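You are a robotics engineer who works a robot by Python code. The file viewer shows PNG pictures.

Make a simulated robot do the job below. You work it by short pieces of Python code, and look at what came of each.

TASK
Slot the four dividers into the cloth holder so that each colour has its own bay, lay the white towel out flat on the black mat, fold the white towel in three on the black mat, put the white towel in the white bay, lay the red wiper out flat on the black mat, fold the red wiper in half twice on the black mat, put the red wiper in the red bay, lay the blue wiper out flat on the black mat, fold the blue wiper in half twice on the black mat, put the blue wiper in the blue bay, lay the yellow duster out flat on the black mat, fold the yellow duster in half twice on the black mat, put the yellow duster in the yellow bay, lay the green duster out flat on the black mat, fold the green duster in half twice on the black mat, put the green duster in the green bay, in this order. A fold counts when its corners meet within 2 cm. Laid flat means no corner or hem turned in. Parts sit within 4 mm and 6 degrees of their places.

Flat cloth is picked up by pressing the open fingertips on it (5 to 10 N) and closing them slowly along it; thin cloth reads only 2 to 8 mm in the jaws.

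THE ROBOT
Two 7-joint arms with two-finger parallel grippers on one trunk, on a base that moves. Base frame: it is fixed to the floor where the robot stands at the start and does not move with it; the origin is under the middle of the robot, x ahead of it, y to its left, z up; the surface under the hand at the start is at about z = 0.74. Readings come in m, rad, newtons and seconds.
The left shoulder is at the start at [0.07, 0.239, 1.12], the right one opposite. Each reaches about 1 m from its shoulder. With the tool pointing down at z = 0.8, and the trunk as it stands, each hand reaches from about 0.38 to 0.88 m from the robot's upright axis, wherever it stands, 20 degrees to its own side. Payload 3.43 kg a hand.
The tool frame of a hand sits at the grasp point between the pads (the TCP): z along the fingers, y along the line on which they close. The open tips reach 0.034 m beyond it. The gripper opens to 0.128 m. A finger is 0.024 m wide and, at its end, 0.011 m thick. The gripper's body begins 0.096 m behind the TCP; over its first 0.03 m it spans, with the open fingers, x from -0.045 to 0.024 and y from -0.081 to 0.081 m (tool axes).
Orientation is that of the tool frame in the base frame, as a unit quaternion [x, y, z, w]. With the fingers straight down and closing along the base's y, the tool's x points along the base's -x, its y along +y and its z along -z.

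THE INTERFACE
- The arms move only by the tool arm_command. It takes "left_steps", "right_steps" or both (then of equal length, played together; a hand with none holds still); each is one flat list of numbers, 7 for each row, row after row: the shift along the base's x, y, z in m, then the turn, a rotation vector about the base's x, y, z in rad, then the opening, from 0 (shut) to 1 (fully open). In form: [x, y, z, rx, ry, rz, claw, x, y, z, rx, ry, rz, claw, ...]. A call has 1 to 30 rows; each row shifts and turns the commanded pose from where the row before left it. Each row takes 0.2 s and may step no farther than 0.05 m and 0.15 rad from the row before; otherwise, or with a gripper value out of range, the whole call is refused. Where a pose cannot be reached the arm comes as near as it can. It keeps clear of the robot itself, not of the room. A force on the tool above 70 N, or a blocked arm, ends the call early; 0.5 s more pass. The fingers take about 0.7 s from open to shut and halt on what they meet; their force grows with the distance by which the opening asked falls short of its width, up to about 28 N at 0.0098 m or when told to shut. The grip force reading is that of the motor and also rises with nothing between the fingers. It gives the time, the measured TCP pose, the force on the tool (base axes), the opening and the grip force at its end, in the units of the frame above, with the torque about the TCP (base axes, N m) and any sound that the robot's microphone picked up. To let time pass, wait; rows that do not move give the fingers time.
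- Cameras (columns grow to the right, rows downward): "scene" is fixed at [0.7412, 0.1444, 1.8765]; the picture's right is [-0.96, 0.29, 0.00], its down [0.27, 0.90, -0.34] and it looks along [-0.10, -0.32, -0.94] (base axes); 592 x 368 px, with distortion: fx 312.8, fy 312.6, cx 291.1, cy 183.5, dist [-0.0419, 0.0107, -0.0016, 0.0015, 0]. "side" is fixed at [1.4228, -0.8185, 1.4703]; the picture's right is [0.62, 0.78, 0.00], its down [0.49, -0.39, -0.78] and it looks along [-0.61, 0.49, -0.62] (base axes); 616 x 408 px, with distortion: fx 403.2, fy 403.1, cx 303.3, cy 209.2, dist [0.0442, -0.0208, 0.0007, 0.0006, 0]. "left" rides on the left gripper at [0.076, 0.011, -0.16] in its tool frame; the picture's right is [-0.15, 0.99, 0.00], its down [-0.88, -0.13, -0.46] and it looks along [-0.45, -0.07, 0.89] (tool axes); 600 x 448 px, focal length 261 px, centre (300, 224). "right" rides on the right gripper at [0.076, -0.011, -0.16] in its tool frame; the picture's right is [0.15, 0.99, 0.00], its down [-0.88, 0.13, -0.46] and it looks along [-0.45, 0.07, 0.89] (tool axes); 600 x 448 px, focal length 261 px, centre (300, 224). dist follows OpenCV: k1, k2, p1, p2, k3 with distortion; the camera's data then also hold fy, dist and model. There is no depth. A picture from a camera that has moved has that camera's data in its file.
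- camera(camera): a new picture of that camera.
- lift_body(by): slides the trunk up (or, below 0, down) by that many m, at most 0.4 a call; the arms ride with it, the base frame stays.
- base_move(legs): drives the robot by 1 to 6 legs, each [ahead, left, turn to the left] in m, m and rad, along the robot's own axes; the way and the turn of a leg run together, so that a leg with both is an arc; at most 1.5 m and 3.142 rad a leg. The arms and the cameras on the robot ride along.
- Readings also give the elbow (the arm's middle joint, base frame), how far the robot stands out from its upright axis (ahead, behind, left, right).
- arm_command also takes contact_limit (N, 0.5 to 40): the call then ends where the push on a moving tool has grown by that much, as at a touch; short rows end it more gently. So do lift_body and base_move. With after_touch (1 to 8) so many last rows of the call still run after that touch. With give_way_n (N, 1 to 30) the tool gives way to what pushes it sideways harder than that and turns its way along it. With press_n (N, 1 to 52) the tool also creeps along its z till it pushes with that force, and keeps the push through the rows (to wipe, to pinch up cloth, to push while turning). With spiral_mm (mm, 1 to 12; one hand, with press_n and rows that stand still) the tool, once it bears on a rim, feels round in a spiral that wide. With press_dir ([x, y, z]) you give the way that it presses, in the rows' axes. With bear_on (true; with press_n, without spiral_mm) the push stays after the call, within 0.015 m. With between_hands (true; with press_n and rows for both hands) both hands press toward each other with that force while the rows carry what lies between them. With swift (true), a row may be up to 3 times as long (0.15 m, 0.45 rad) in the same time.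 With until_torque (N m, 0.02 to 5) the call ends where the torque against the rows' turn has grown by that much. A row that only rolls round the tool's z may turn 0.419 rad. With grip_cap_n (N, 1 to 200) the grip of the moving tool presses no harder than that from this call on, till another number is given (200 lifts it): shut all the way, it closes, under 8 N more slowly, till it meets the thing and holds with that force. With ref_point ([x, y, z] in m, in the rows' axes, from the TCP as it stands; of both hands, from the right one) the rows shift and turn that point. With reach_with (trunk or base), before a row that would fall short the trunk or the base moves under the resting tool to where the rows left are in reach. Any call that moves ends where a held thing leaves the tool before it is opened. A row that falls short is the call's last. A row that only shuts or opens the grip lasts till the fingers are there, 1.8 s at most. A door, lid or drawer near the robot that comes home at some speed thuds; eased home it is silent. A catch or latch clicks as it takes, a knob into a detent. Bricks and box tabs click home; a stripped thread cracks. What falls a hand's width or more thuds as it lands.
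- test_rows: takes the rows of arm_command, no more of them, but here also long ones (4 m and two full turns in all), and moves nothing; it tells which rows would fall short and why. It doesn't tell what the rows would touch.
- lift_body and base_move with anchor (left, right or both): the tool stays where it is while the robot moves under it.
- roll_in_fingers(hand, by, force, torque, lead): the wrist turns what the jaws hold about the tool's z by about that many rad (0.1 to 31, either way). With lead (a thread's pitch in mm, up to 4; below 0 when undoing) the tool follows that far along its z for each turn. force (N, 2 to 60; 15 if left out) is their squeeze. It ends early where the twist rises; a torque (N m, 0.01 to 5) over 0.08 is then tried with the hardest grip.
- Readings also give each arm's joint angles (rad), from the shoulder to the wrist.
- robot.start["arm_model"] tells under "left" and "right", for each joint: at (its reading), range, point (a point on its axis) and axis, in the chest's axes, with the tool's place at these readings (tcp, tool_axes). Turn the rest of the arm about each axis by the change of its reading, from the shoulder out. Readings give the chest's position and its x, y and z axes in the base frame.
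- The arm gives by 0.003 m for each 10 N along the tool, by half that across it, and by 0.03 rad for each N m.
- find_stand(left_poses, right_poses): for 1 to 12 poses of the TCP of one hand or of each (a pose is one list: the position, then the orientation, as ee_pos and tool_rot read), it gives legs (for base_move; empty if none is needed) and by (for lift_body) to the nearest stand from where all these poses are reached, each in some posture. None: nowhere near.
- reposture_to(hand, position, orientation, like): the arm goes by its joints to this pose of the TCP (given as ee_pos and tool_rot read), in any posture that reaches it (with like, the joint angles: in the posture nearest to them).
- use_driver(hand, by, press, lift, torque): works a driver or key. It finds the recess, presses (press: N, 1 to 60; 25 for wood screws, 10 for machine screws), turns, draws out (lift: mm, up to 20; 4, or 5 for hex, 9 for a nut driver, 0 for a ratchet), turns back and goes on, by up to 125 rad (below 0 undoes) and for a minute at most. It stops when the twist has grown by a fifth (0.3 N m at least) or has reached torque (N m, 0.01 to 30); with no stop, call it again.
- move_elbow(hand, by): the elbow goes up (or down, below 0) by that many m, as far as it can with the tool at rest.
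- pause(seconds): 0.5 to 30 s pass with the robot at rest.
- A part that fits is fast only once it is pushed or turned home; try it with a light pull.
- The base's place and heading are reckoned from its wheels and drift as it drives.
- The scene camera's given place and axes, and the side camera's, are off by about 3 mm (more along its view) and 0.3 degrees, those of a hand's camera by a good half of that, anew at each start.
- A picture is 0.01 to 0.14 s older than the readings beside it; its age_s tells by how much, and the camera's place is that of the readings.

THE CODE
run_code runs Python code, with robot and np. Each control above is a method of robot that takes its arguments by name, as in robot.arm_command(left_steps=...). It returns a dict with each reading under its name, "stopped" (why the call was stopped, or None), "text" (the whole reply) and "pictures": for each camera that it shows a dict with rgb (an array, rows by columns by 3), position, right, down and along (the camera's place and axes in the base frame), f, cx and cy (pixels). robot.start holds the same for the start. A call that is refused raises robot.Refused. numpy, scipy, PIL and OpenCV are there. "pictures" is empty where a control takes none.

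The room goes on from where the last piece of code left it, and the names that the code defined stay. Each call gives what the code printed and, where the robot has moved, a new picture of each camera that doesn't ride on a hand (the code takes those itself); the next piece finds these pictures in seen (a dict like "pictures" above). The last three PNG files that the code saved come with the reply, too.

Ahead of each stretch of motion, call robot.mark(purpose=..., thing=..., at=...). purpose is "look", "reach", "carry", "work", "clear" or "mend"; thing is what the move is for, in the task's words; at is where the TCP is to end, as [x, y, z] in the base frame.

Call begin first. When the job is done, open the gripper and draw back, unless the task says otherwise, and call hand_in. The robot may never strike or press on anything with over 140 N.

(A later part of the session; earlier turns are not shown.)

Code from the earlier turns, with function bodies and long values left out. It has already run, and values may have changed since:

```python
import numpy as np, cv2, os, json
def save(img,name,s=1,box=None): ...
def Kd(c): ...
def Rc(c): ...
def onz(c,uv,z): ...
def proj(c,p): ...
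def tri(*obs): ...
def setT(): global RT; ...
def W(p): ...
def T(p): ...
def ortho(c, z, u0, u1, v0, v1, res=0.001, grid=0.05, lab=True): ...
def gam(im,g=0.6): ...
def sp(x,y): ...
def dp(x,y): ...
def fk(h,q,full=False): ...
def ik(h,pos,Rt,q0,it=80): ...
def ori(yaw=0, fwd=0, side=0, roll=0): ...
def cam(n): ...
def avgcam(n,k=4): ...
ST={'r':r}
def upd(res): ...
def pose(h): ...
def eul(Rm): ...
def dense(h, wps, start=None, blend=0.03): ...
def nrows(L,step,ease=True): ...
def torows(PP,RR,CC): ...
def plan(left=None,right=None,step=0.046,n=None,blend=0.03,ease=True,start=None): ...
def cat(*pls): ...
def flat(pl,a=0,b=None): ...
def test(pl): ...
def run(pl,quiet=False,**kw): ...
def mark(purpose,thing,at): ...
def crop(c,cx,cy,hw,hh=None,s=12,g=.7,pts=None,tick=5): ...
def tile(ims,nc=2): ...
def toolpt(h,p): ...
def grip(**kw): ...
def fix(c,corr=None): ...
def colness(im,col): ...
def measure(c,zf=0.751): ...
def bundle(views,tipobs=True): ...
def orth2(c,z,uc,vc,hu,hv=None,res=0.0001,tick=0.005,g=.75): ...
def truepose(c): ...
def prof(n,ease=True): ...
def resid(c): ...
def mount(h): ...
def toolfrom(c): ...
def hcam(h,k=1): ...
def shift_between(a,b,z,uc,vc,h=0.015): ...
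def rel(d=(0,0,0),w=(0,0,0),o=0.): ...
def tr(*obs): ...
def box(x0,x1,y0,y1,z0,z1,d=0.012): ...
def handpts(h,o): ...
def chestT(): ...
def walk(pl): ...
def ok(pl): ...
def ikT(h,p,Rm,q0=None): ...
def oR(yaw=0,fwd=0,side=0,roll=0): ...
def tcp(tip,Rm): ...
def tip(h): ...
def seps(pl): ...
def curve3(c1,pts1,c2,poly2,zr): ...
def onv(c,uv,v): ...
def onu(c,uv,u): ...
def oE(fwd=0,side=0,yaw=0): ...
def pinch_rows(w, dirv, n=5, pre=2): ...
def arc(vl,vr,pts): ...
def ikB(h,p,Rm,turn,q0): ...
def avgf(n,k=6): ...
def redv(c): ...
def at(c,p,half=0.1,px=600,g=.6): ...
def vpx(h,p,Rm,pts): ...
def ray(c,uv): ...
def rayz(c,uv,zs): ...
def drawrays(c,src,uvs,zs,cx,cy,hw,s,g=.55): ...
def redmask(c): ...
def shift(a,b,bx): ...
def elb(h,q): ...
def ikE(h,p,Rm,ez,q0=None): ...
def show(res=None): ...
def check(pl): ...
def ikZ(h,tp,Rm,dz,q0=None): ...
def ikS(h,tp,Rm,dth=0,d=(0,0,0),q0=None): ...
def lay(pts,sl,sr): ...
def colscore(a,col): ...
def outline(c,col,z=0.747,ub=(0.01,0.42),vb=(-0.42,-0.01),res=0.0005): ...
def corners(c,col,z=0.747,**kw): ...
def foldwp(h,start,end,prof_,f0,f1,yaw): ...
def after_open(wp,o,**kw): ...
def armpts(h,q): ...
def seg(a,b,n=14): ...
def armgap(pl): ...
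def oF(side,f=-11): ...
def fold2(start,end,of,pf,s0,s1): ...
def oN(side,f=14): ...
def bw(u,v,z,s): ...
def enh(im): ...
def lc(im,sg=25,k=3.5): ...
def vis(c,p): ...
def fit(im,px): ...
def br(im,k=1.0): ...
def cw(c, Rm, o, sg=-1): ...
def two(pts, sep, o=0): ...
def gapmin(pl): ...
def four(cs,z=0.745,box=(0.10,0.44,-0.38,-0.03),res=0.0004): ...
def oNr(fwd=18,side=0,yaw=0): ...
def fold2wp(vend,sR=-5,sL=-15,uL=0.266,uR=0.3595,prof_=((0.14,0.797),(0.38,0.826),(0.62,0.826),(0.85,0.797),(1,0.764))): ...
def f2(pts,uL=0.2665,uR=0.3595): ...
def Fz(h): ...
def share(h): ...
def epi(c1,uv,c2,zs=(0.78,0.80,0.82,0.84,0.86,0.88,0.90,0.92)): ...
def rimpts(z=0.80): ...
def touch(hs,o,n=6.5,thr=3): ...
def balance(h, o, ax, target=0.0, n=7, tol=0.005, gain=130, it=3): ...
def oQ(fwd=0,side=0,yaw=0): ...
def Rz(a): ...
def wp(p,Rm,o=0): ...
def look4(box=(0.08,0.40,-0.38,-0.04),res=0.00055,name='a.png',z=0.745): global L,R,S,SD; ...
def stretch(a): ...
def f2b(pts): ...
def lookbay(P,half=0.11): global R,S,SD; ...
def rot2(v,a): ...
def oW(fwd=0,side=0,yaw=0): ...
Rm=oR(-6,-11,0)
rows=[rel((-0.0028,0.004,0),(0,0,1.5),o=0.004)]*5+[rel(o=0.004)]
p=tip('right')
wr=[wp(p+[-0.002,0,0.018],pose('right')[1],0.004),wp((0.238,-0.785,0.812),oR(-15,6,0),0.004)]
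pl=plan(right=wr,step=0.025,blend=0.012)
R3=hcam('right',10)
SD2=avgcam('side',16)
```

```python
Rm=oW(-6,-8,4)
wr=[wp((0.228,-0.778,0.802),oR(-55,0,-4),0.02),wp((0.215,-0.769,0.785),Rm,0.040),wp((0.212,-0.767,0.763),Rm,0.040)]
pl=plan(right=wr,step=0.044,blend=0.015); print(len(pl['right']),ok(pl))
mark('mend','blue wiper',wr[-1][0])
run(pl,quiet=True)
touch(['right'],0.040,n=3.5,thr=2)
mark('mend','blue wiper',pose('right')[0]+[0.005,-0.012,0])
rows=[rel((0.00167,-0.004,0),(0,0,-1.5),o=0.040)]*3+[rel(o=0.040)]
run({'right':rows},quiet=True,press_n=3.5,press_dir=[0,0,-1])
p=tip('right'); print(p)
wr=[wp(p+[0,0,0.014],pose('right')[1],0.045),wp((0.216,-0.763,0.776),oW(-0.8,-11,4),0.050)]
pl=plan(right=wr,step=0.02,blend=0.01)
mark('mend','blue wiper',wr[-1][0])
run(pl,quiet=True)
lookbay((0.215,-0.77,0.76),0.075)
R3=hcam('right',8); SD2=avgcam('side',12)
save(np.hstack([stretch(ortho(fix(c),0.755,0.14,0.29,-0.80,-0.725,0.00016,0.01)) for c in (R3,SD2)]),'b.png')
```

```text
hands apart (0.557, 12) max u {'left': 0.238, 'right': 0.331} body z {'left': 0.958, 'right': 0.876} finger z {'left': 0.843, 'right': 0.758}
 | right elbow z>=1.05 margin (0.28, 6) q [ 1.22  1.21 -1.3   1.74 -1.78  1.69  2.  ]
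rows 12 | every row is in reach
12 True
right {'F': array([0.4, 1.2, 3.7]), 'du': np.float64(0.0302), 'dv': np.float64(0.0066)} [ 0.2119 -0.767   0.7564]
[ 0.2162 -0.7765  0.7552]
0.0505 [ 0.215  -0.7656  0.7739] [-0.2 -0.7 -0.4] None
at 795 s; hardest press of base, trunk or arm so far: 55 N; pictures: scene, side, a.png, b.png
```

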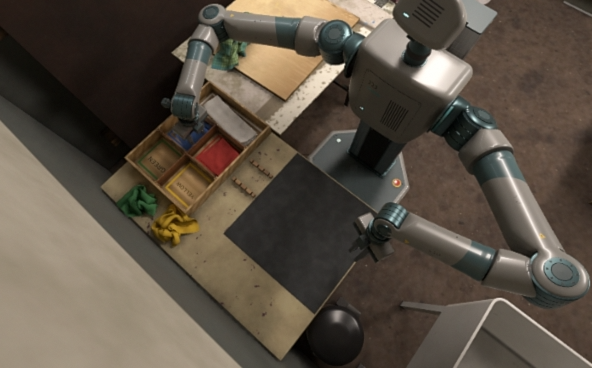

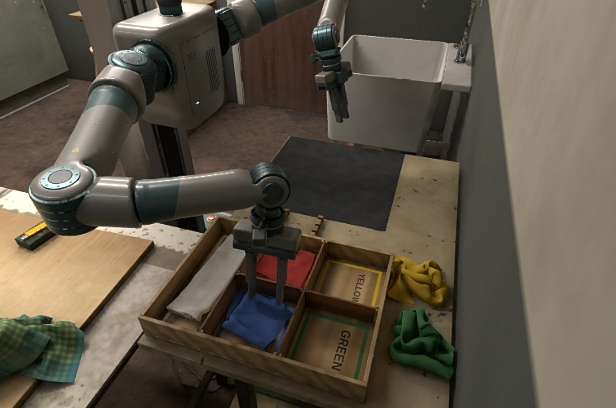

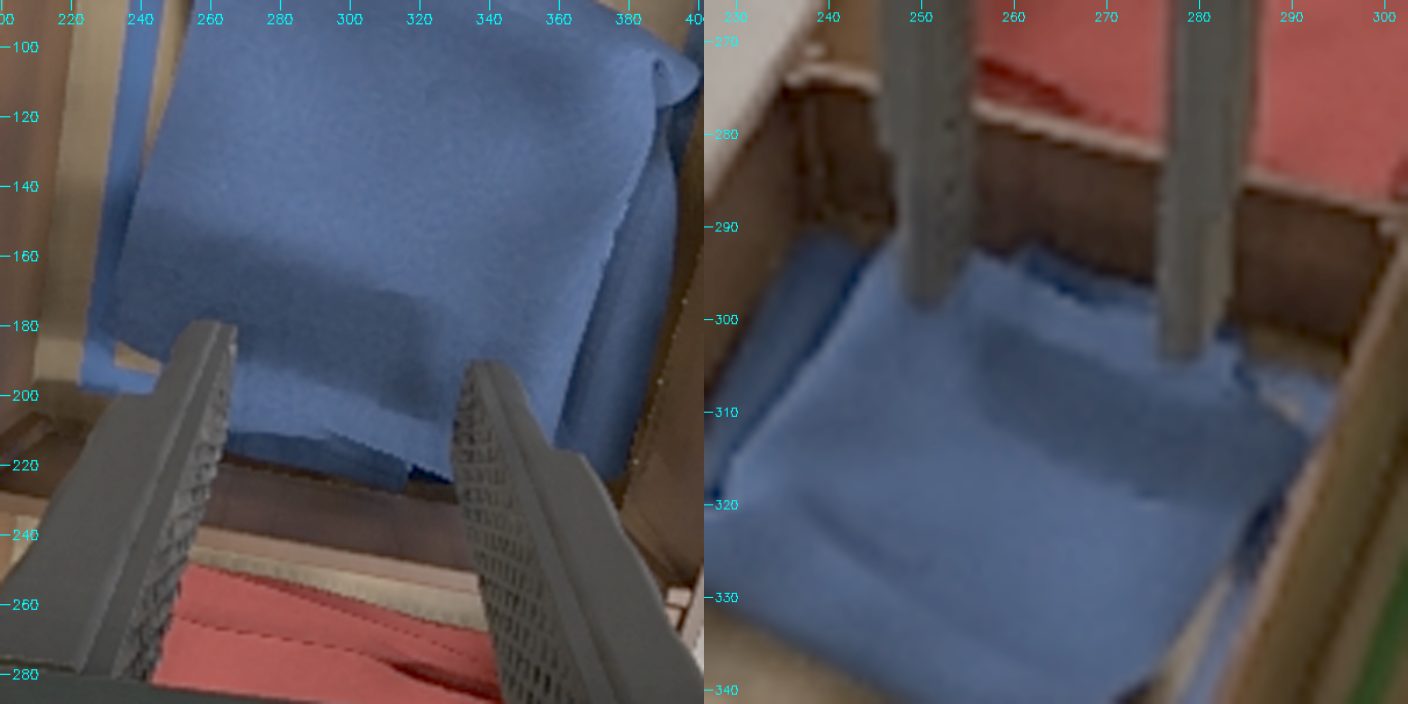

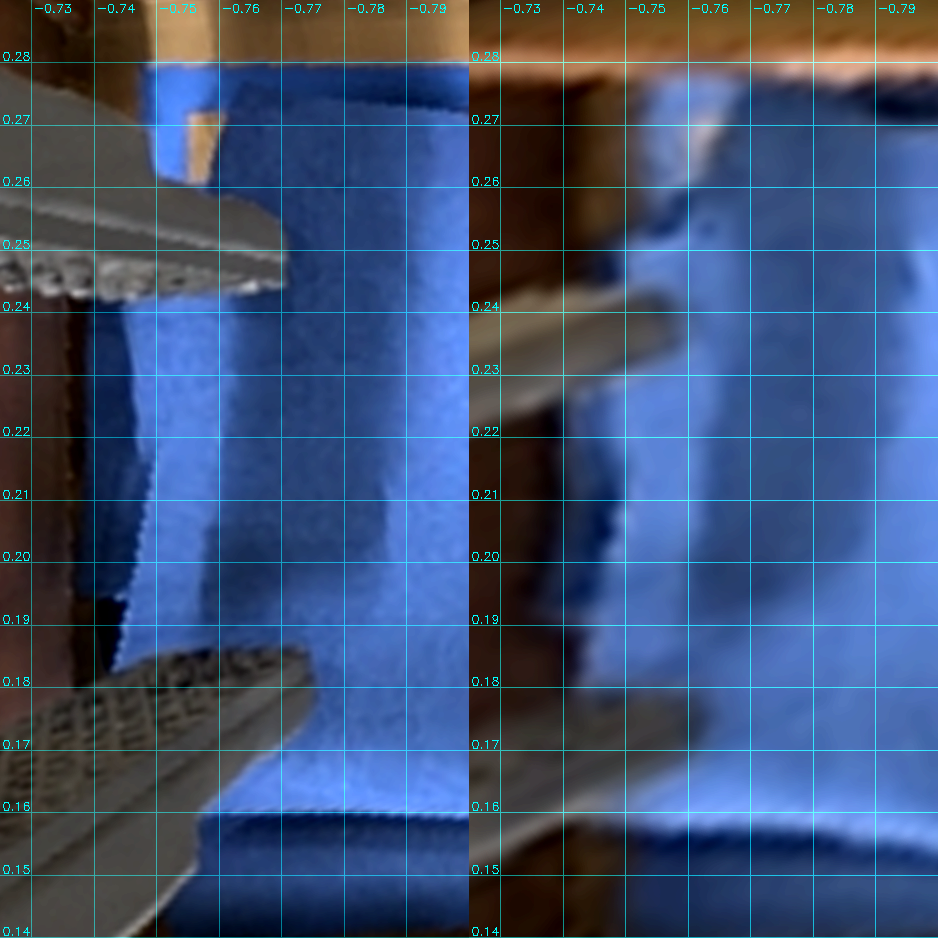

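```python
Rm=oW(-1.1,-10.5,4)
wr=[wp((0.2105,-0.7605,0.7595),Rm,0.055)]
pl=plan(right=wr,n=3)
mark('mend','blue wiper',wr[-1][0])
run(pl,quiet=True)
touch(['right'],0.055,n=7,thr=4)
t=tip('right'); Rm_=pose('right')[1]
print(np.round([t+sx*0.012*Rm_[:,0]+sy*0.033*Rm_[:,1] for sx in (-1,1) for sy in (-1,1)],4))
```

```text
right {'F': array([-0.1, -0.7,  7.4]), 'du': np.float64(-0.0028), 'dv': np.float64(0.0069)} [ 0.2118 -0.7614  0.7519]
[[ 0.2438 -0.7473  0.7493]
 [ 0.178  -0.752   0.7501]
 [ 0.2456 -0.7708  0.7536]
 [ 0.1797 -0.7755  0.7545]]
at 798 s; hardest press of base, trunk or arm so far: 55 N; pictures: scene, side
```

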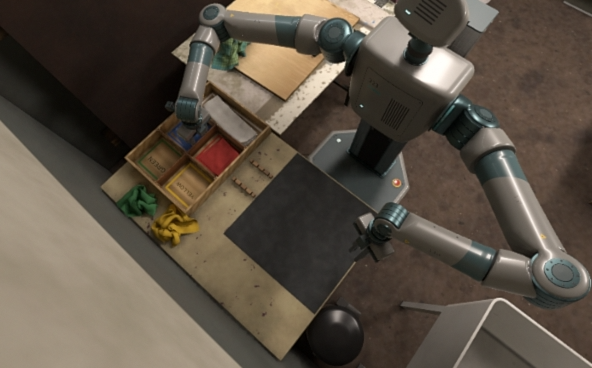

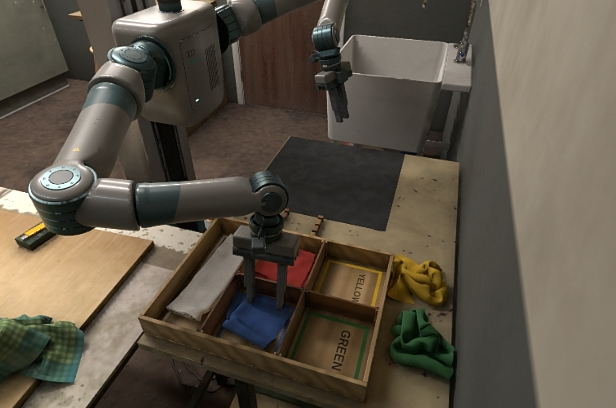

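```python
mark('mend','blue wiper',pose('right')[0]+[0.006,-0.002,0])
rows=[rel((0.0012,-0.0004,0),(0,0,-0.9),o=x) for x in (0.061,0.067,0.074,0.080,0.086)]+[rel(o=0.086)]*2
run({'right':rows},quiet=True,press_n=7,press_dir=[0,0,-1])
print(share('right'))
lookbay((0.215,-0.77,0.76),0.08)
R3=hcam('right',8); SD2=avgcam('side',12)
save(np.hstack([stretch(ortho(fix(c),0.755,0.14,0.29,-0.80,-0.725,0.00016,0.01)) for c in (R3,SD2)]),'b.png')
```

```text
{'F': array([-2. ,  1.8,  7.4]), 'du': np.float64(0.0239), 'dv': np.float64(0.0143)}
0.0859 [ 0.2146 -0.7615  0.752 ] [-2.   1.8  7.4] None
at 799 s; hardest press of base, trunk or arm so far: 55 N; pictures: scene, side, a.png, b.png
```

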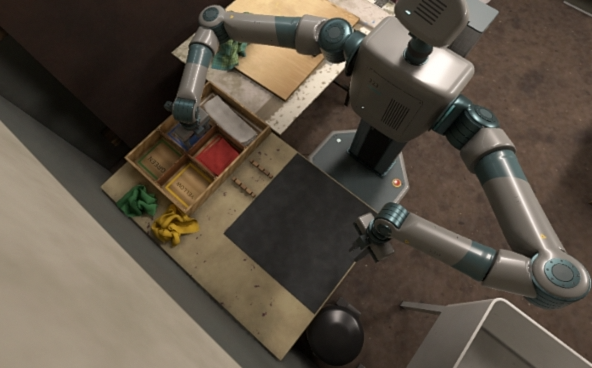

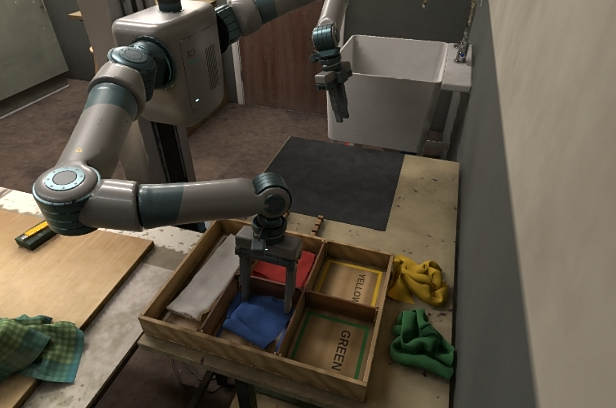

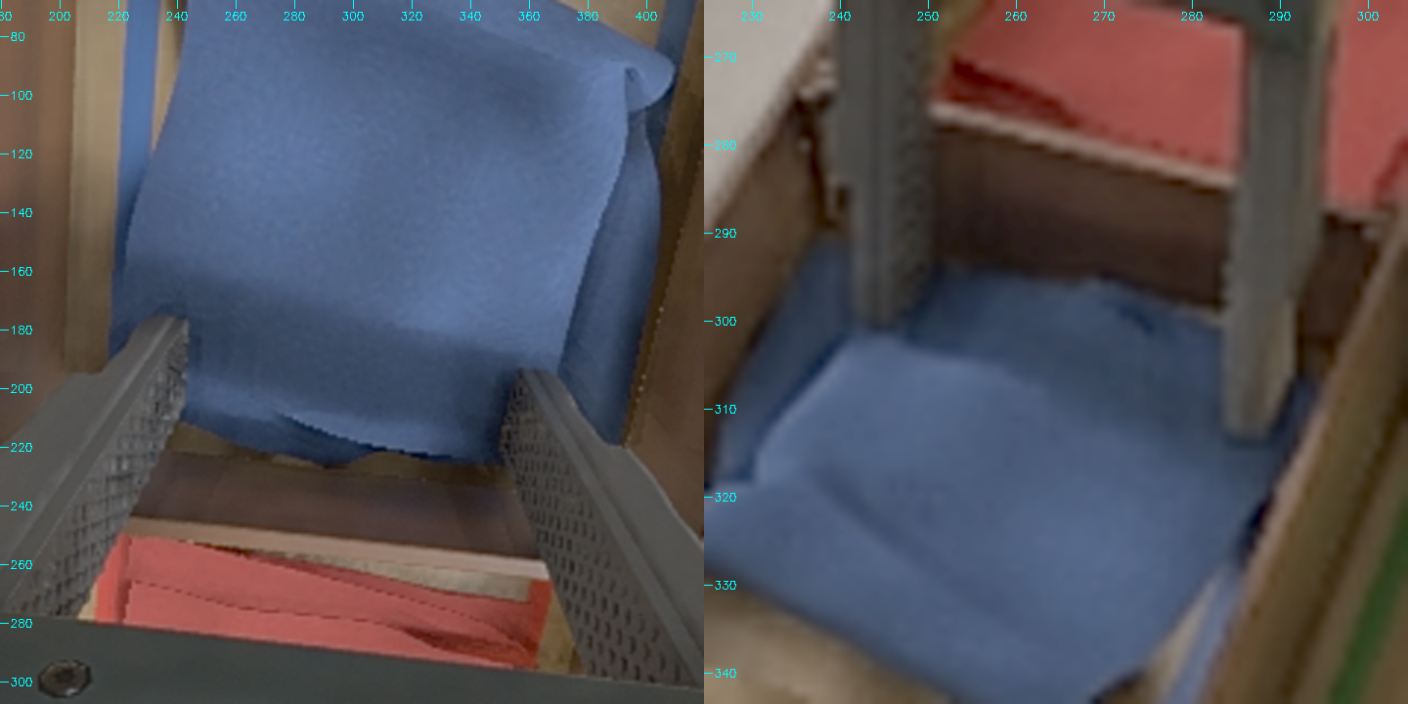

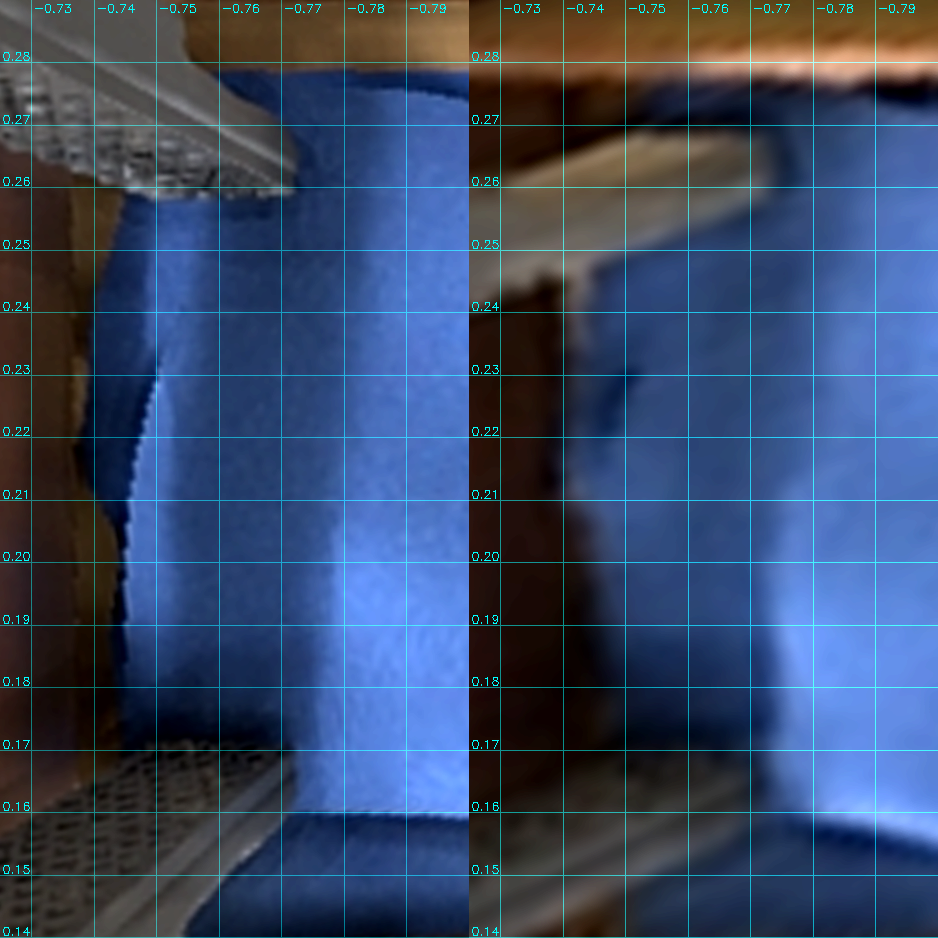

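```python
p=tip('right')
wr=[wp(p+[0,-0.0005,0.018],pose('right')[1],0.086),wp((0.214,-0.770,0.800),oW(-2,-4,8),0.02)]
pl=plan(right=wr,step=0.02,blend=0.012)
for r in pl['right'][:2]: r[6]=0.086/0.128
mark('clear','blue wiper',wr[-1][0])
run(cat(pl,{'right':[rel(o=0.02)]}),quiet=True)
lookbay((0.215,-0.78,0.76),0.085)
R3=hcam('right',10); SD2=avgcam('side',16)
save(np.hstack([cv2.resize(stretch(at(c,(0.25,-0.752,0.755),0.03,700,g=.5)),(700,700)) for c in (R3,SD2)]),'c.png')
save(stretch(ortho(fix(R3),0.755,0.22,0.29,-0.79,-0.725,0.00008,0.01)),'b.png')
```

```text
0.0204 [ 0.2164 -0.7709  0.7977] [-0.2  0.2 -0.4] None
at 801 s; hardest press of base, trunk or arm so far: 55 N; pictures: scene, side, a.png, c.png, b.png
```

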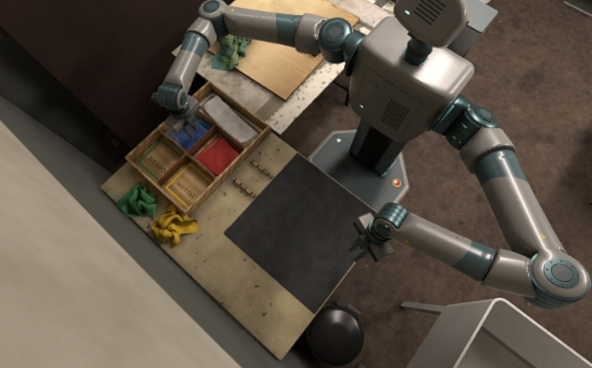

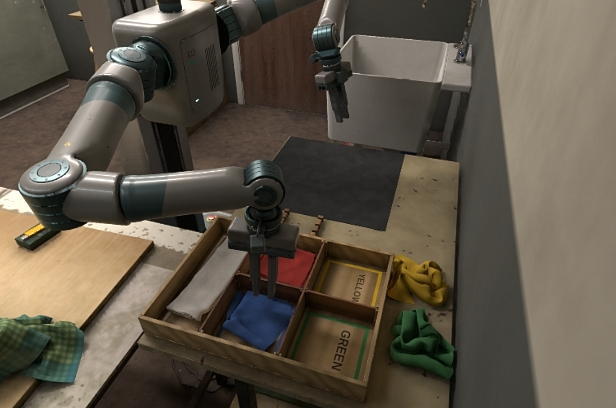

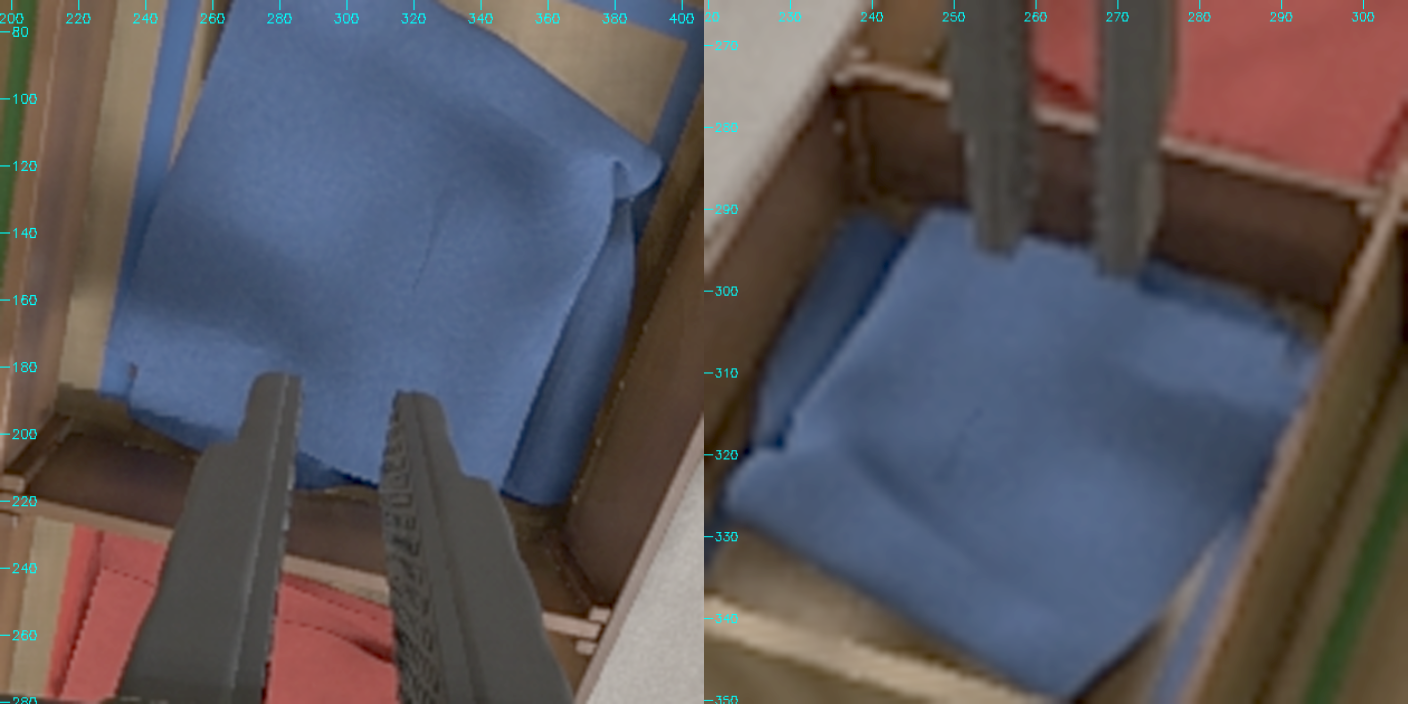

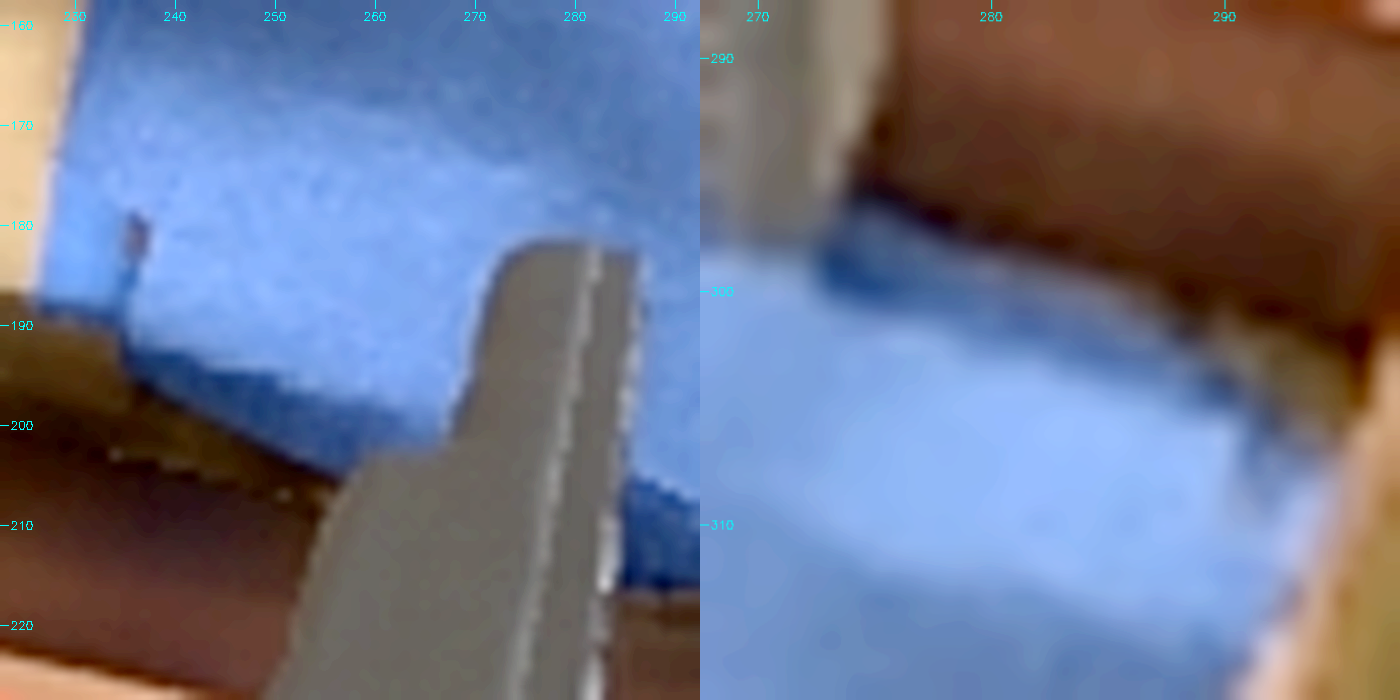

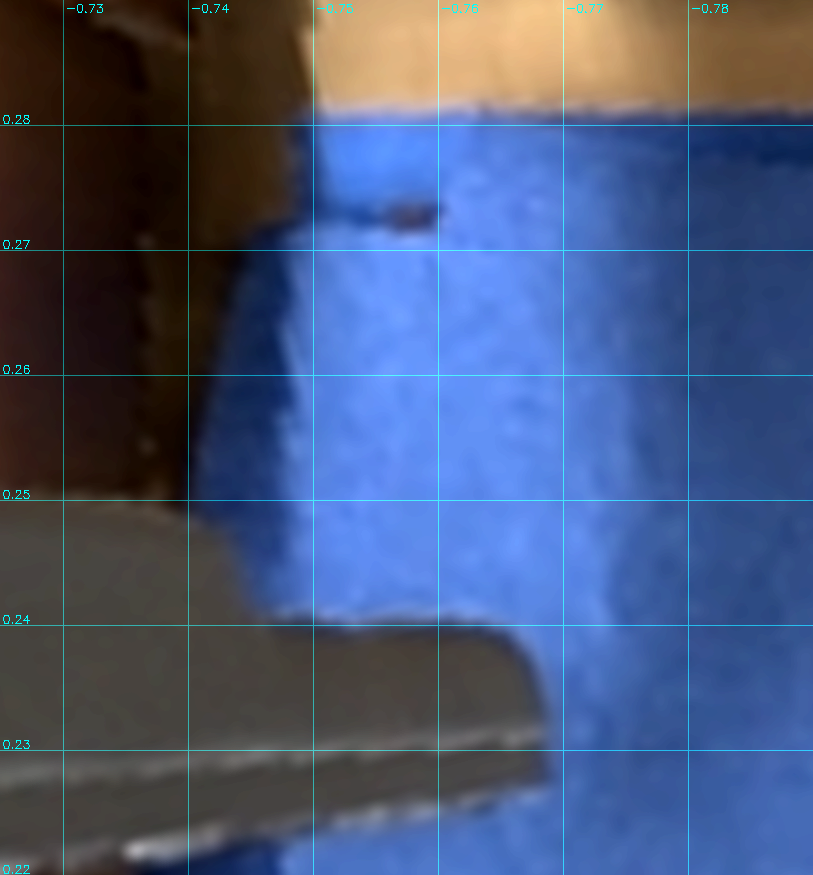

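```python
R3=hcam('right',4)
save(np.hstack([stretch(ortho(fix(R3),0.755,0.22,0.29,-0.79,-0.725,0.0001,0.01)),]),'a.png')
save(R3['rgb'],'b.png',2)
print(tip('right'),tip('left'))
```

```text
[ 0.2164 -0.7709  0.7977] [ 0.198  -0.0224  0.849 ]
at 801 s; hardest press of base, trunk or arm so far: 55 N; pictures: a.png, b.png
```

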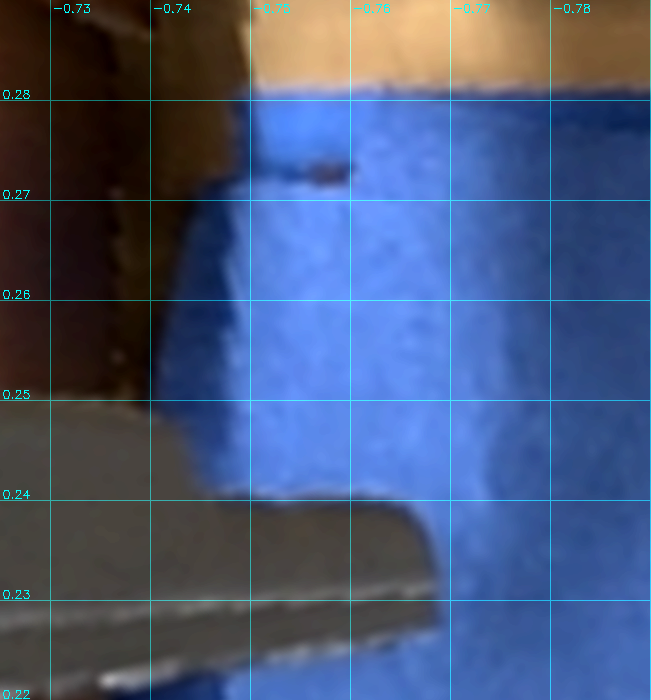

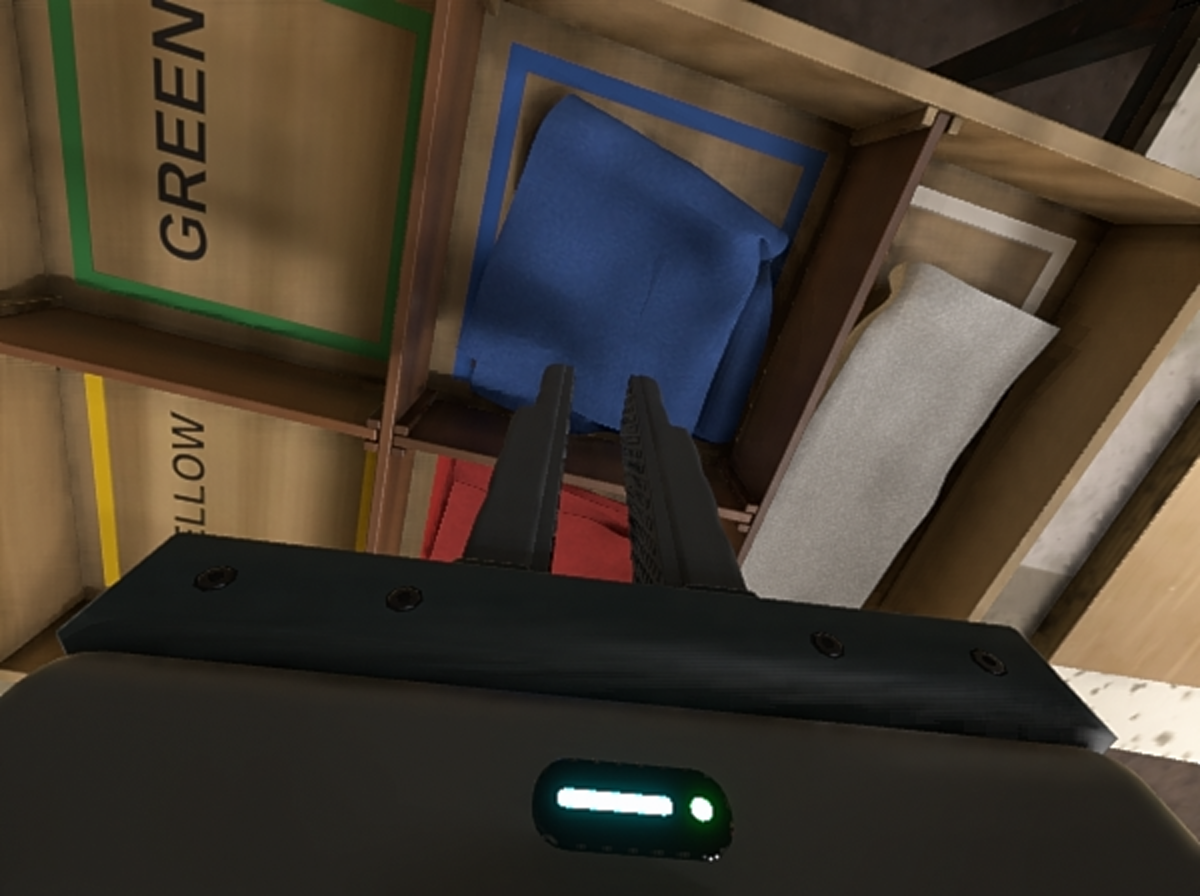

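```python
a=stretch(ortho(fix(R3),0.755,0.125,0.30,-0.90,-0.725,0.0002,0.02))
save(a,'a.png')
save(crop(R3,250,185,40,30,s=12,g=.6),'b.png')
```

```text
at 801 s; hardest press of base, trunk or arm so far: 55 N; pictures: a.png, b.png
```

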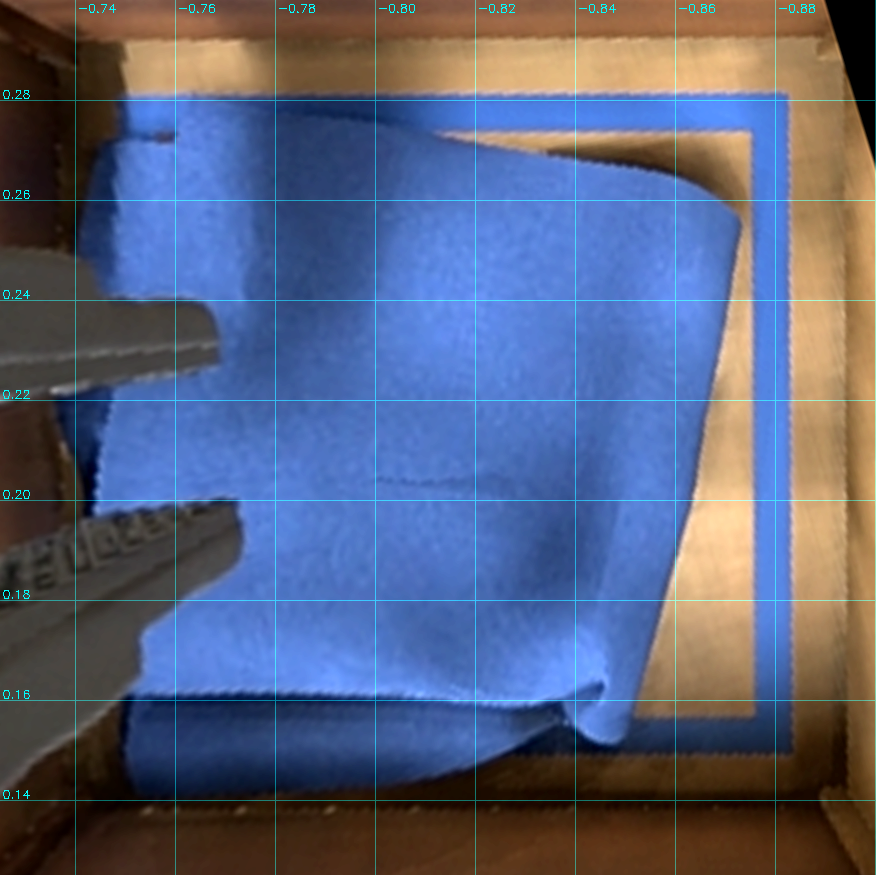

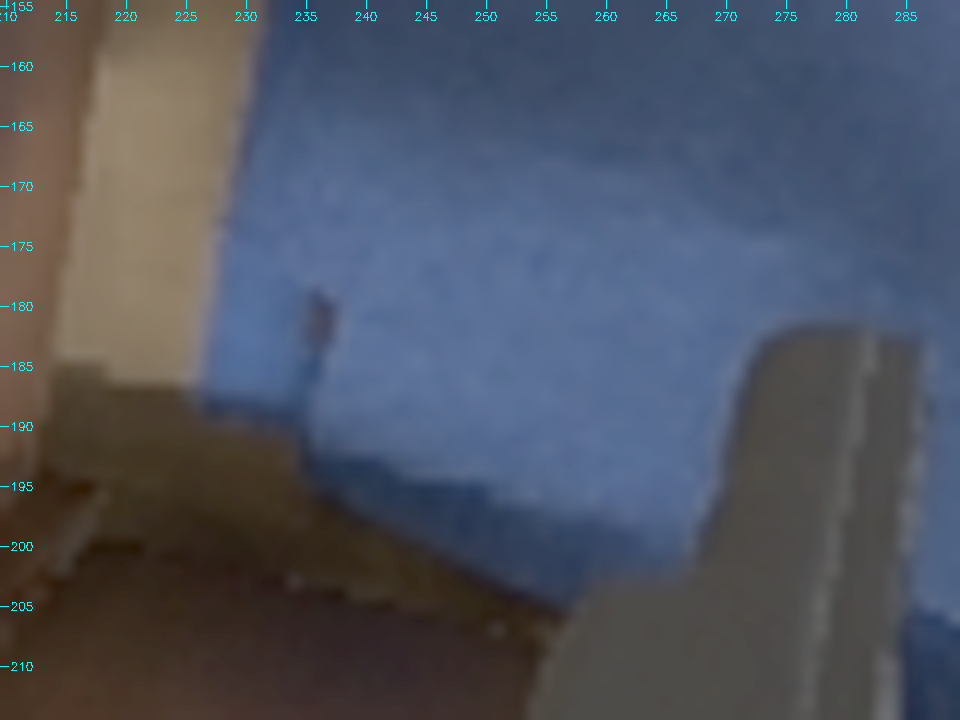

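```python
Rm=oW(0,0,2)
pl=plan(right=[wp((0.245,-0.788,0.778),Rm,0.020),wp((0.251,-0.793,0.7585),Rm,0.020)],step=0.02)
print(ok(pl),len(pl['right']))
mark('mend','blue wiper',tcp((0.251,-0.793,0.755),Rm))
run(pl,quiet=True); touch(['right'],0.020,n=3.5,thr=2)
R4=hcam('right',3)
save(stretch(ortho(fix(R4),0.755,0.125,0.30,-0.90,-0.725,0.0002,0.02)),'a.png')
```

```text
hands apart (0.579, 0) max u {'left': 0.238, 'right': 0.335} body z {'left': 0.958, 'right': 0.888} finger z {'left': 0.843, 'right': 0.758}
 | right elbow z>=1.05 margin (0.35, 6) q [ 1.16  1.22 -1.23  1.56 -1.71  1.53  1.85]
rows 5 | every row is in reach
True 5
right {'F': array([ 0.8, -1. ,  3.5]), 'du': np.float64(-0.0098), 'dv': np.float64(0.0009)} [ 0.2498 -0.7929  0.7516]
at 806 s; hardest press of base, trunk or arm so far: 55 N; pictures: scene, side, a.png
```

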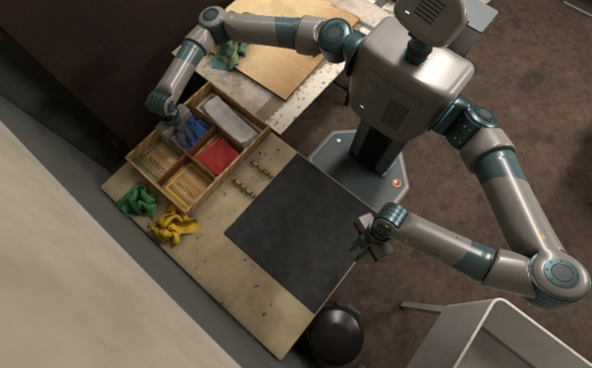

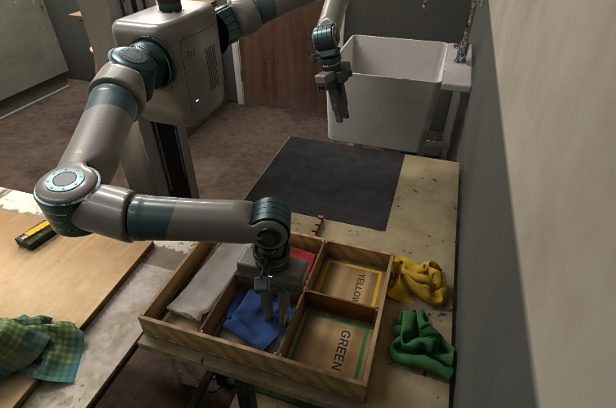

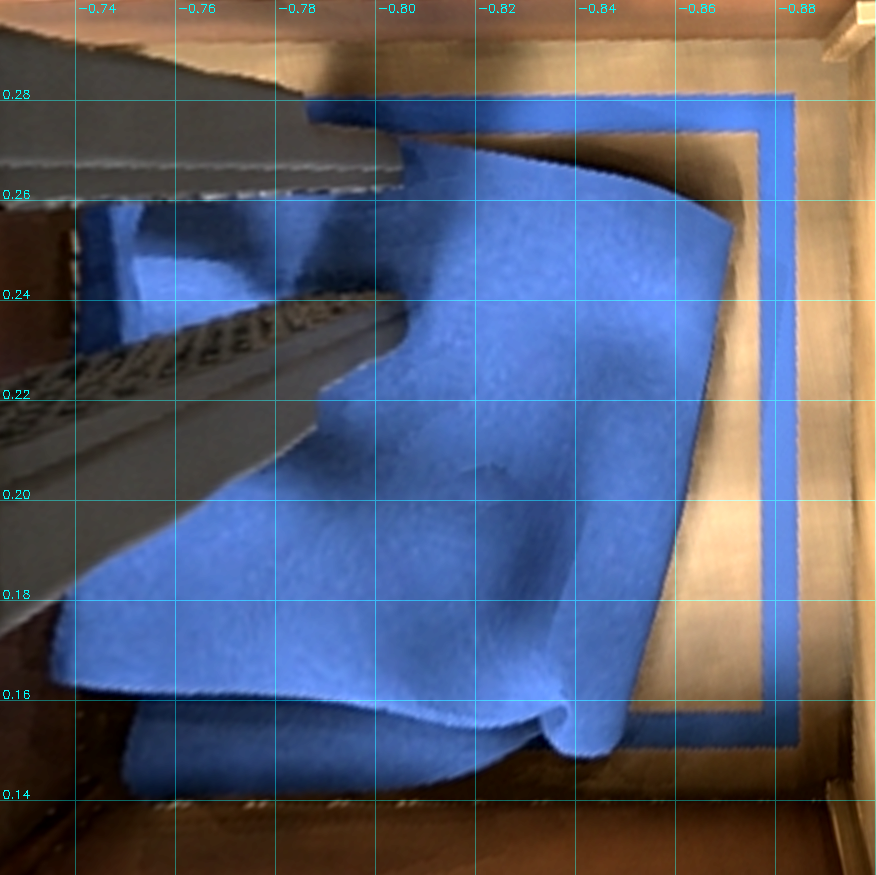

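```python
mark('mend','blue wiper',tcp((0.243,-0.782,0.752),oW(0,0,8)))
run({'right':[rel((-0.0070/4,0.0112/4,0),(0,0,6/4),0.020)]*4+[rel(o=0.020)]},quiet=True,press_n=3.5,press_dir=[0,0,-1])
print(share('right'),tip('right').round(4))
R4=hcam('right',2)
mark('clear','blue wiper',tcp((0.216,-0.771,0.80),oW(0,0,8)))
p=tip('right')
pl=plan(right=[wp(p+(0,0,0.022),oW(0,0,8),0.020),wp((0.216,-0.771,0.80),oW(-2,-4,8),0.020)],step=0.022,blend=0.012)
run(pl,quiet=True); upd(robot.pause(seconds=0.6))
R5=hcam('right',4)
save(stretch(ortho(fix(R5),0.755,0.125,0.30,-0.90,-0.725,0.0002,0.02)),'a.png')
save(stretch(ortho(fix(R5),0.755,0.22,0.29,-0.79,-0.725,0.0001,0.01)),'b.png')
```

```text
{'F': array([ 0.9, -1.1,  1.8]), 'du': np.float64(-0.0055), 'dv': np.float64(-0.0006)} [ 0.2439 -0.7819  0.7507]
at 808 s; hardest press of base, trunk or arm so far: 55 N; pictures: scene, side, a.png, b.png
```

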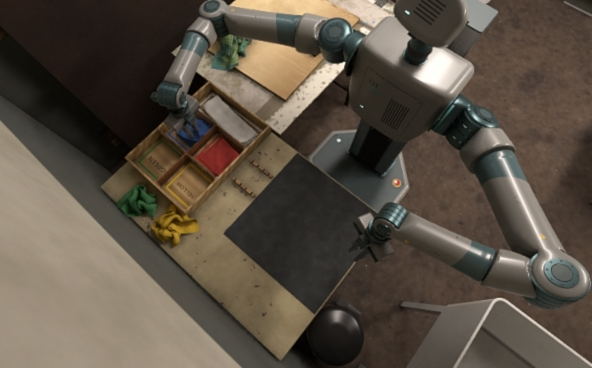

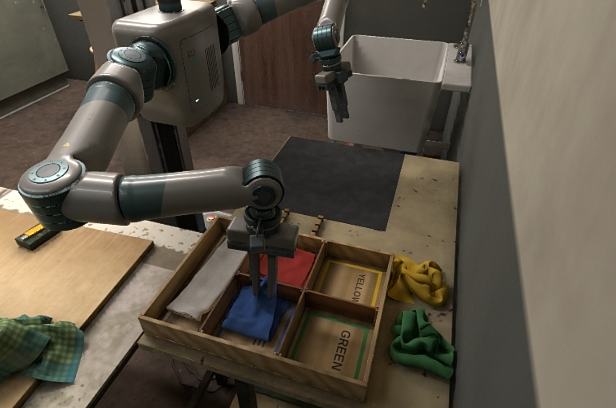

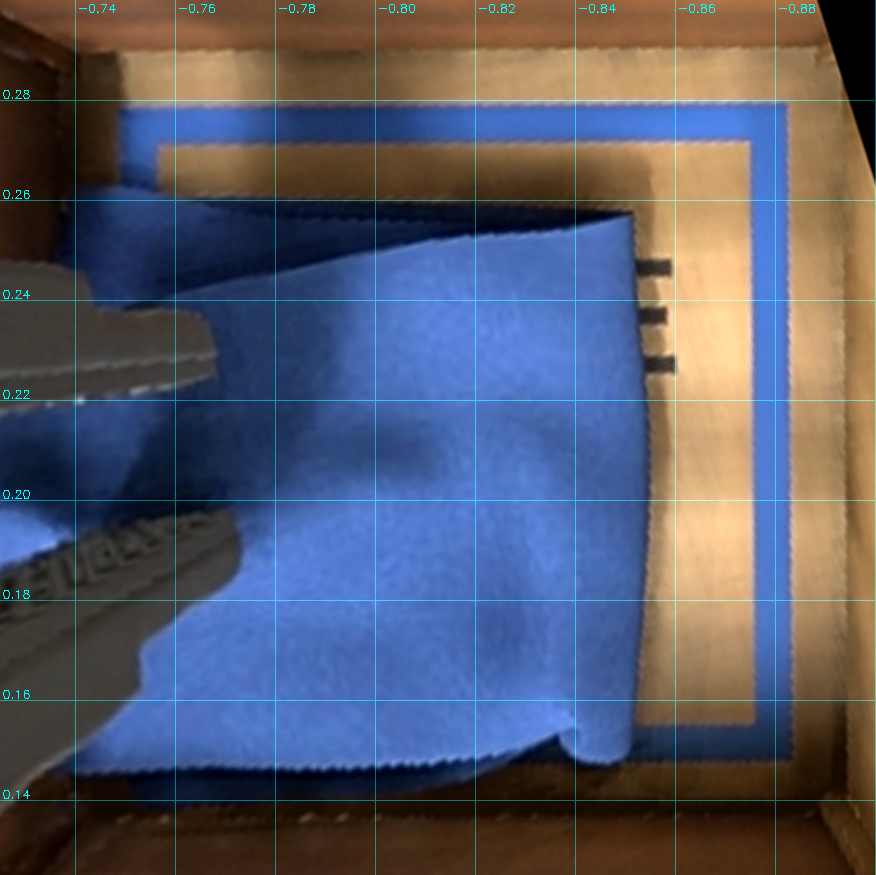

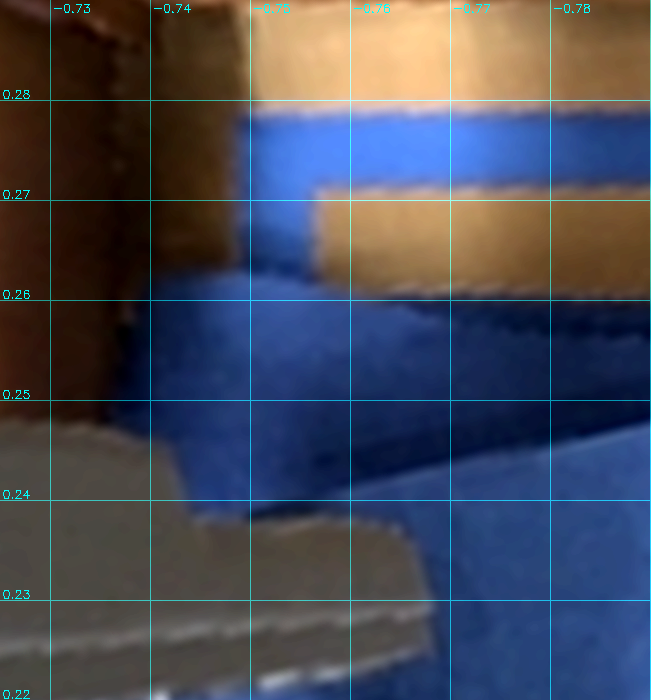

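```python
SD=avgcam('side',6); S=avgcam('scene',6)
save(gam(cv2.resize(R5['rgb'][0:320,130:480],None,fx=3,fy=3,interpolation=cv2.INTER_CUBIC),0.6),'a.png')
save(np.hstack([cv2.resize(at(SD,(0.215,-0.79,0.77),0.1,700),(704,704)),cv2.resize(at(S,(0.215,-0.79,0.77),0.1,700),(704,704))]),'b.png')
print(ST['r']['right_opening'],share('right'),tip('right'))
```

```text
0.0204 {'F': array([-0.3, -0.8, -0.1]), 'du': np.float64(0.0449), 'dv': np.float64(0.1276)} [ 0.2164 -0.772   0.7983]
at 808 s; hardest press of base, trunk or arm so far: 55 N; pictures: a.png, b.png
```

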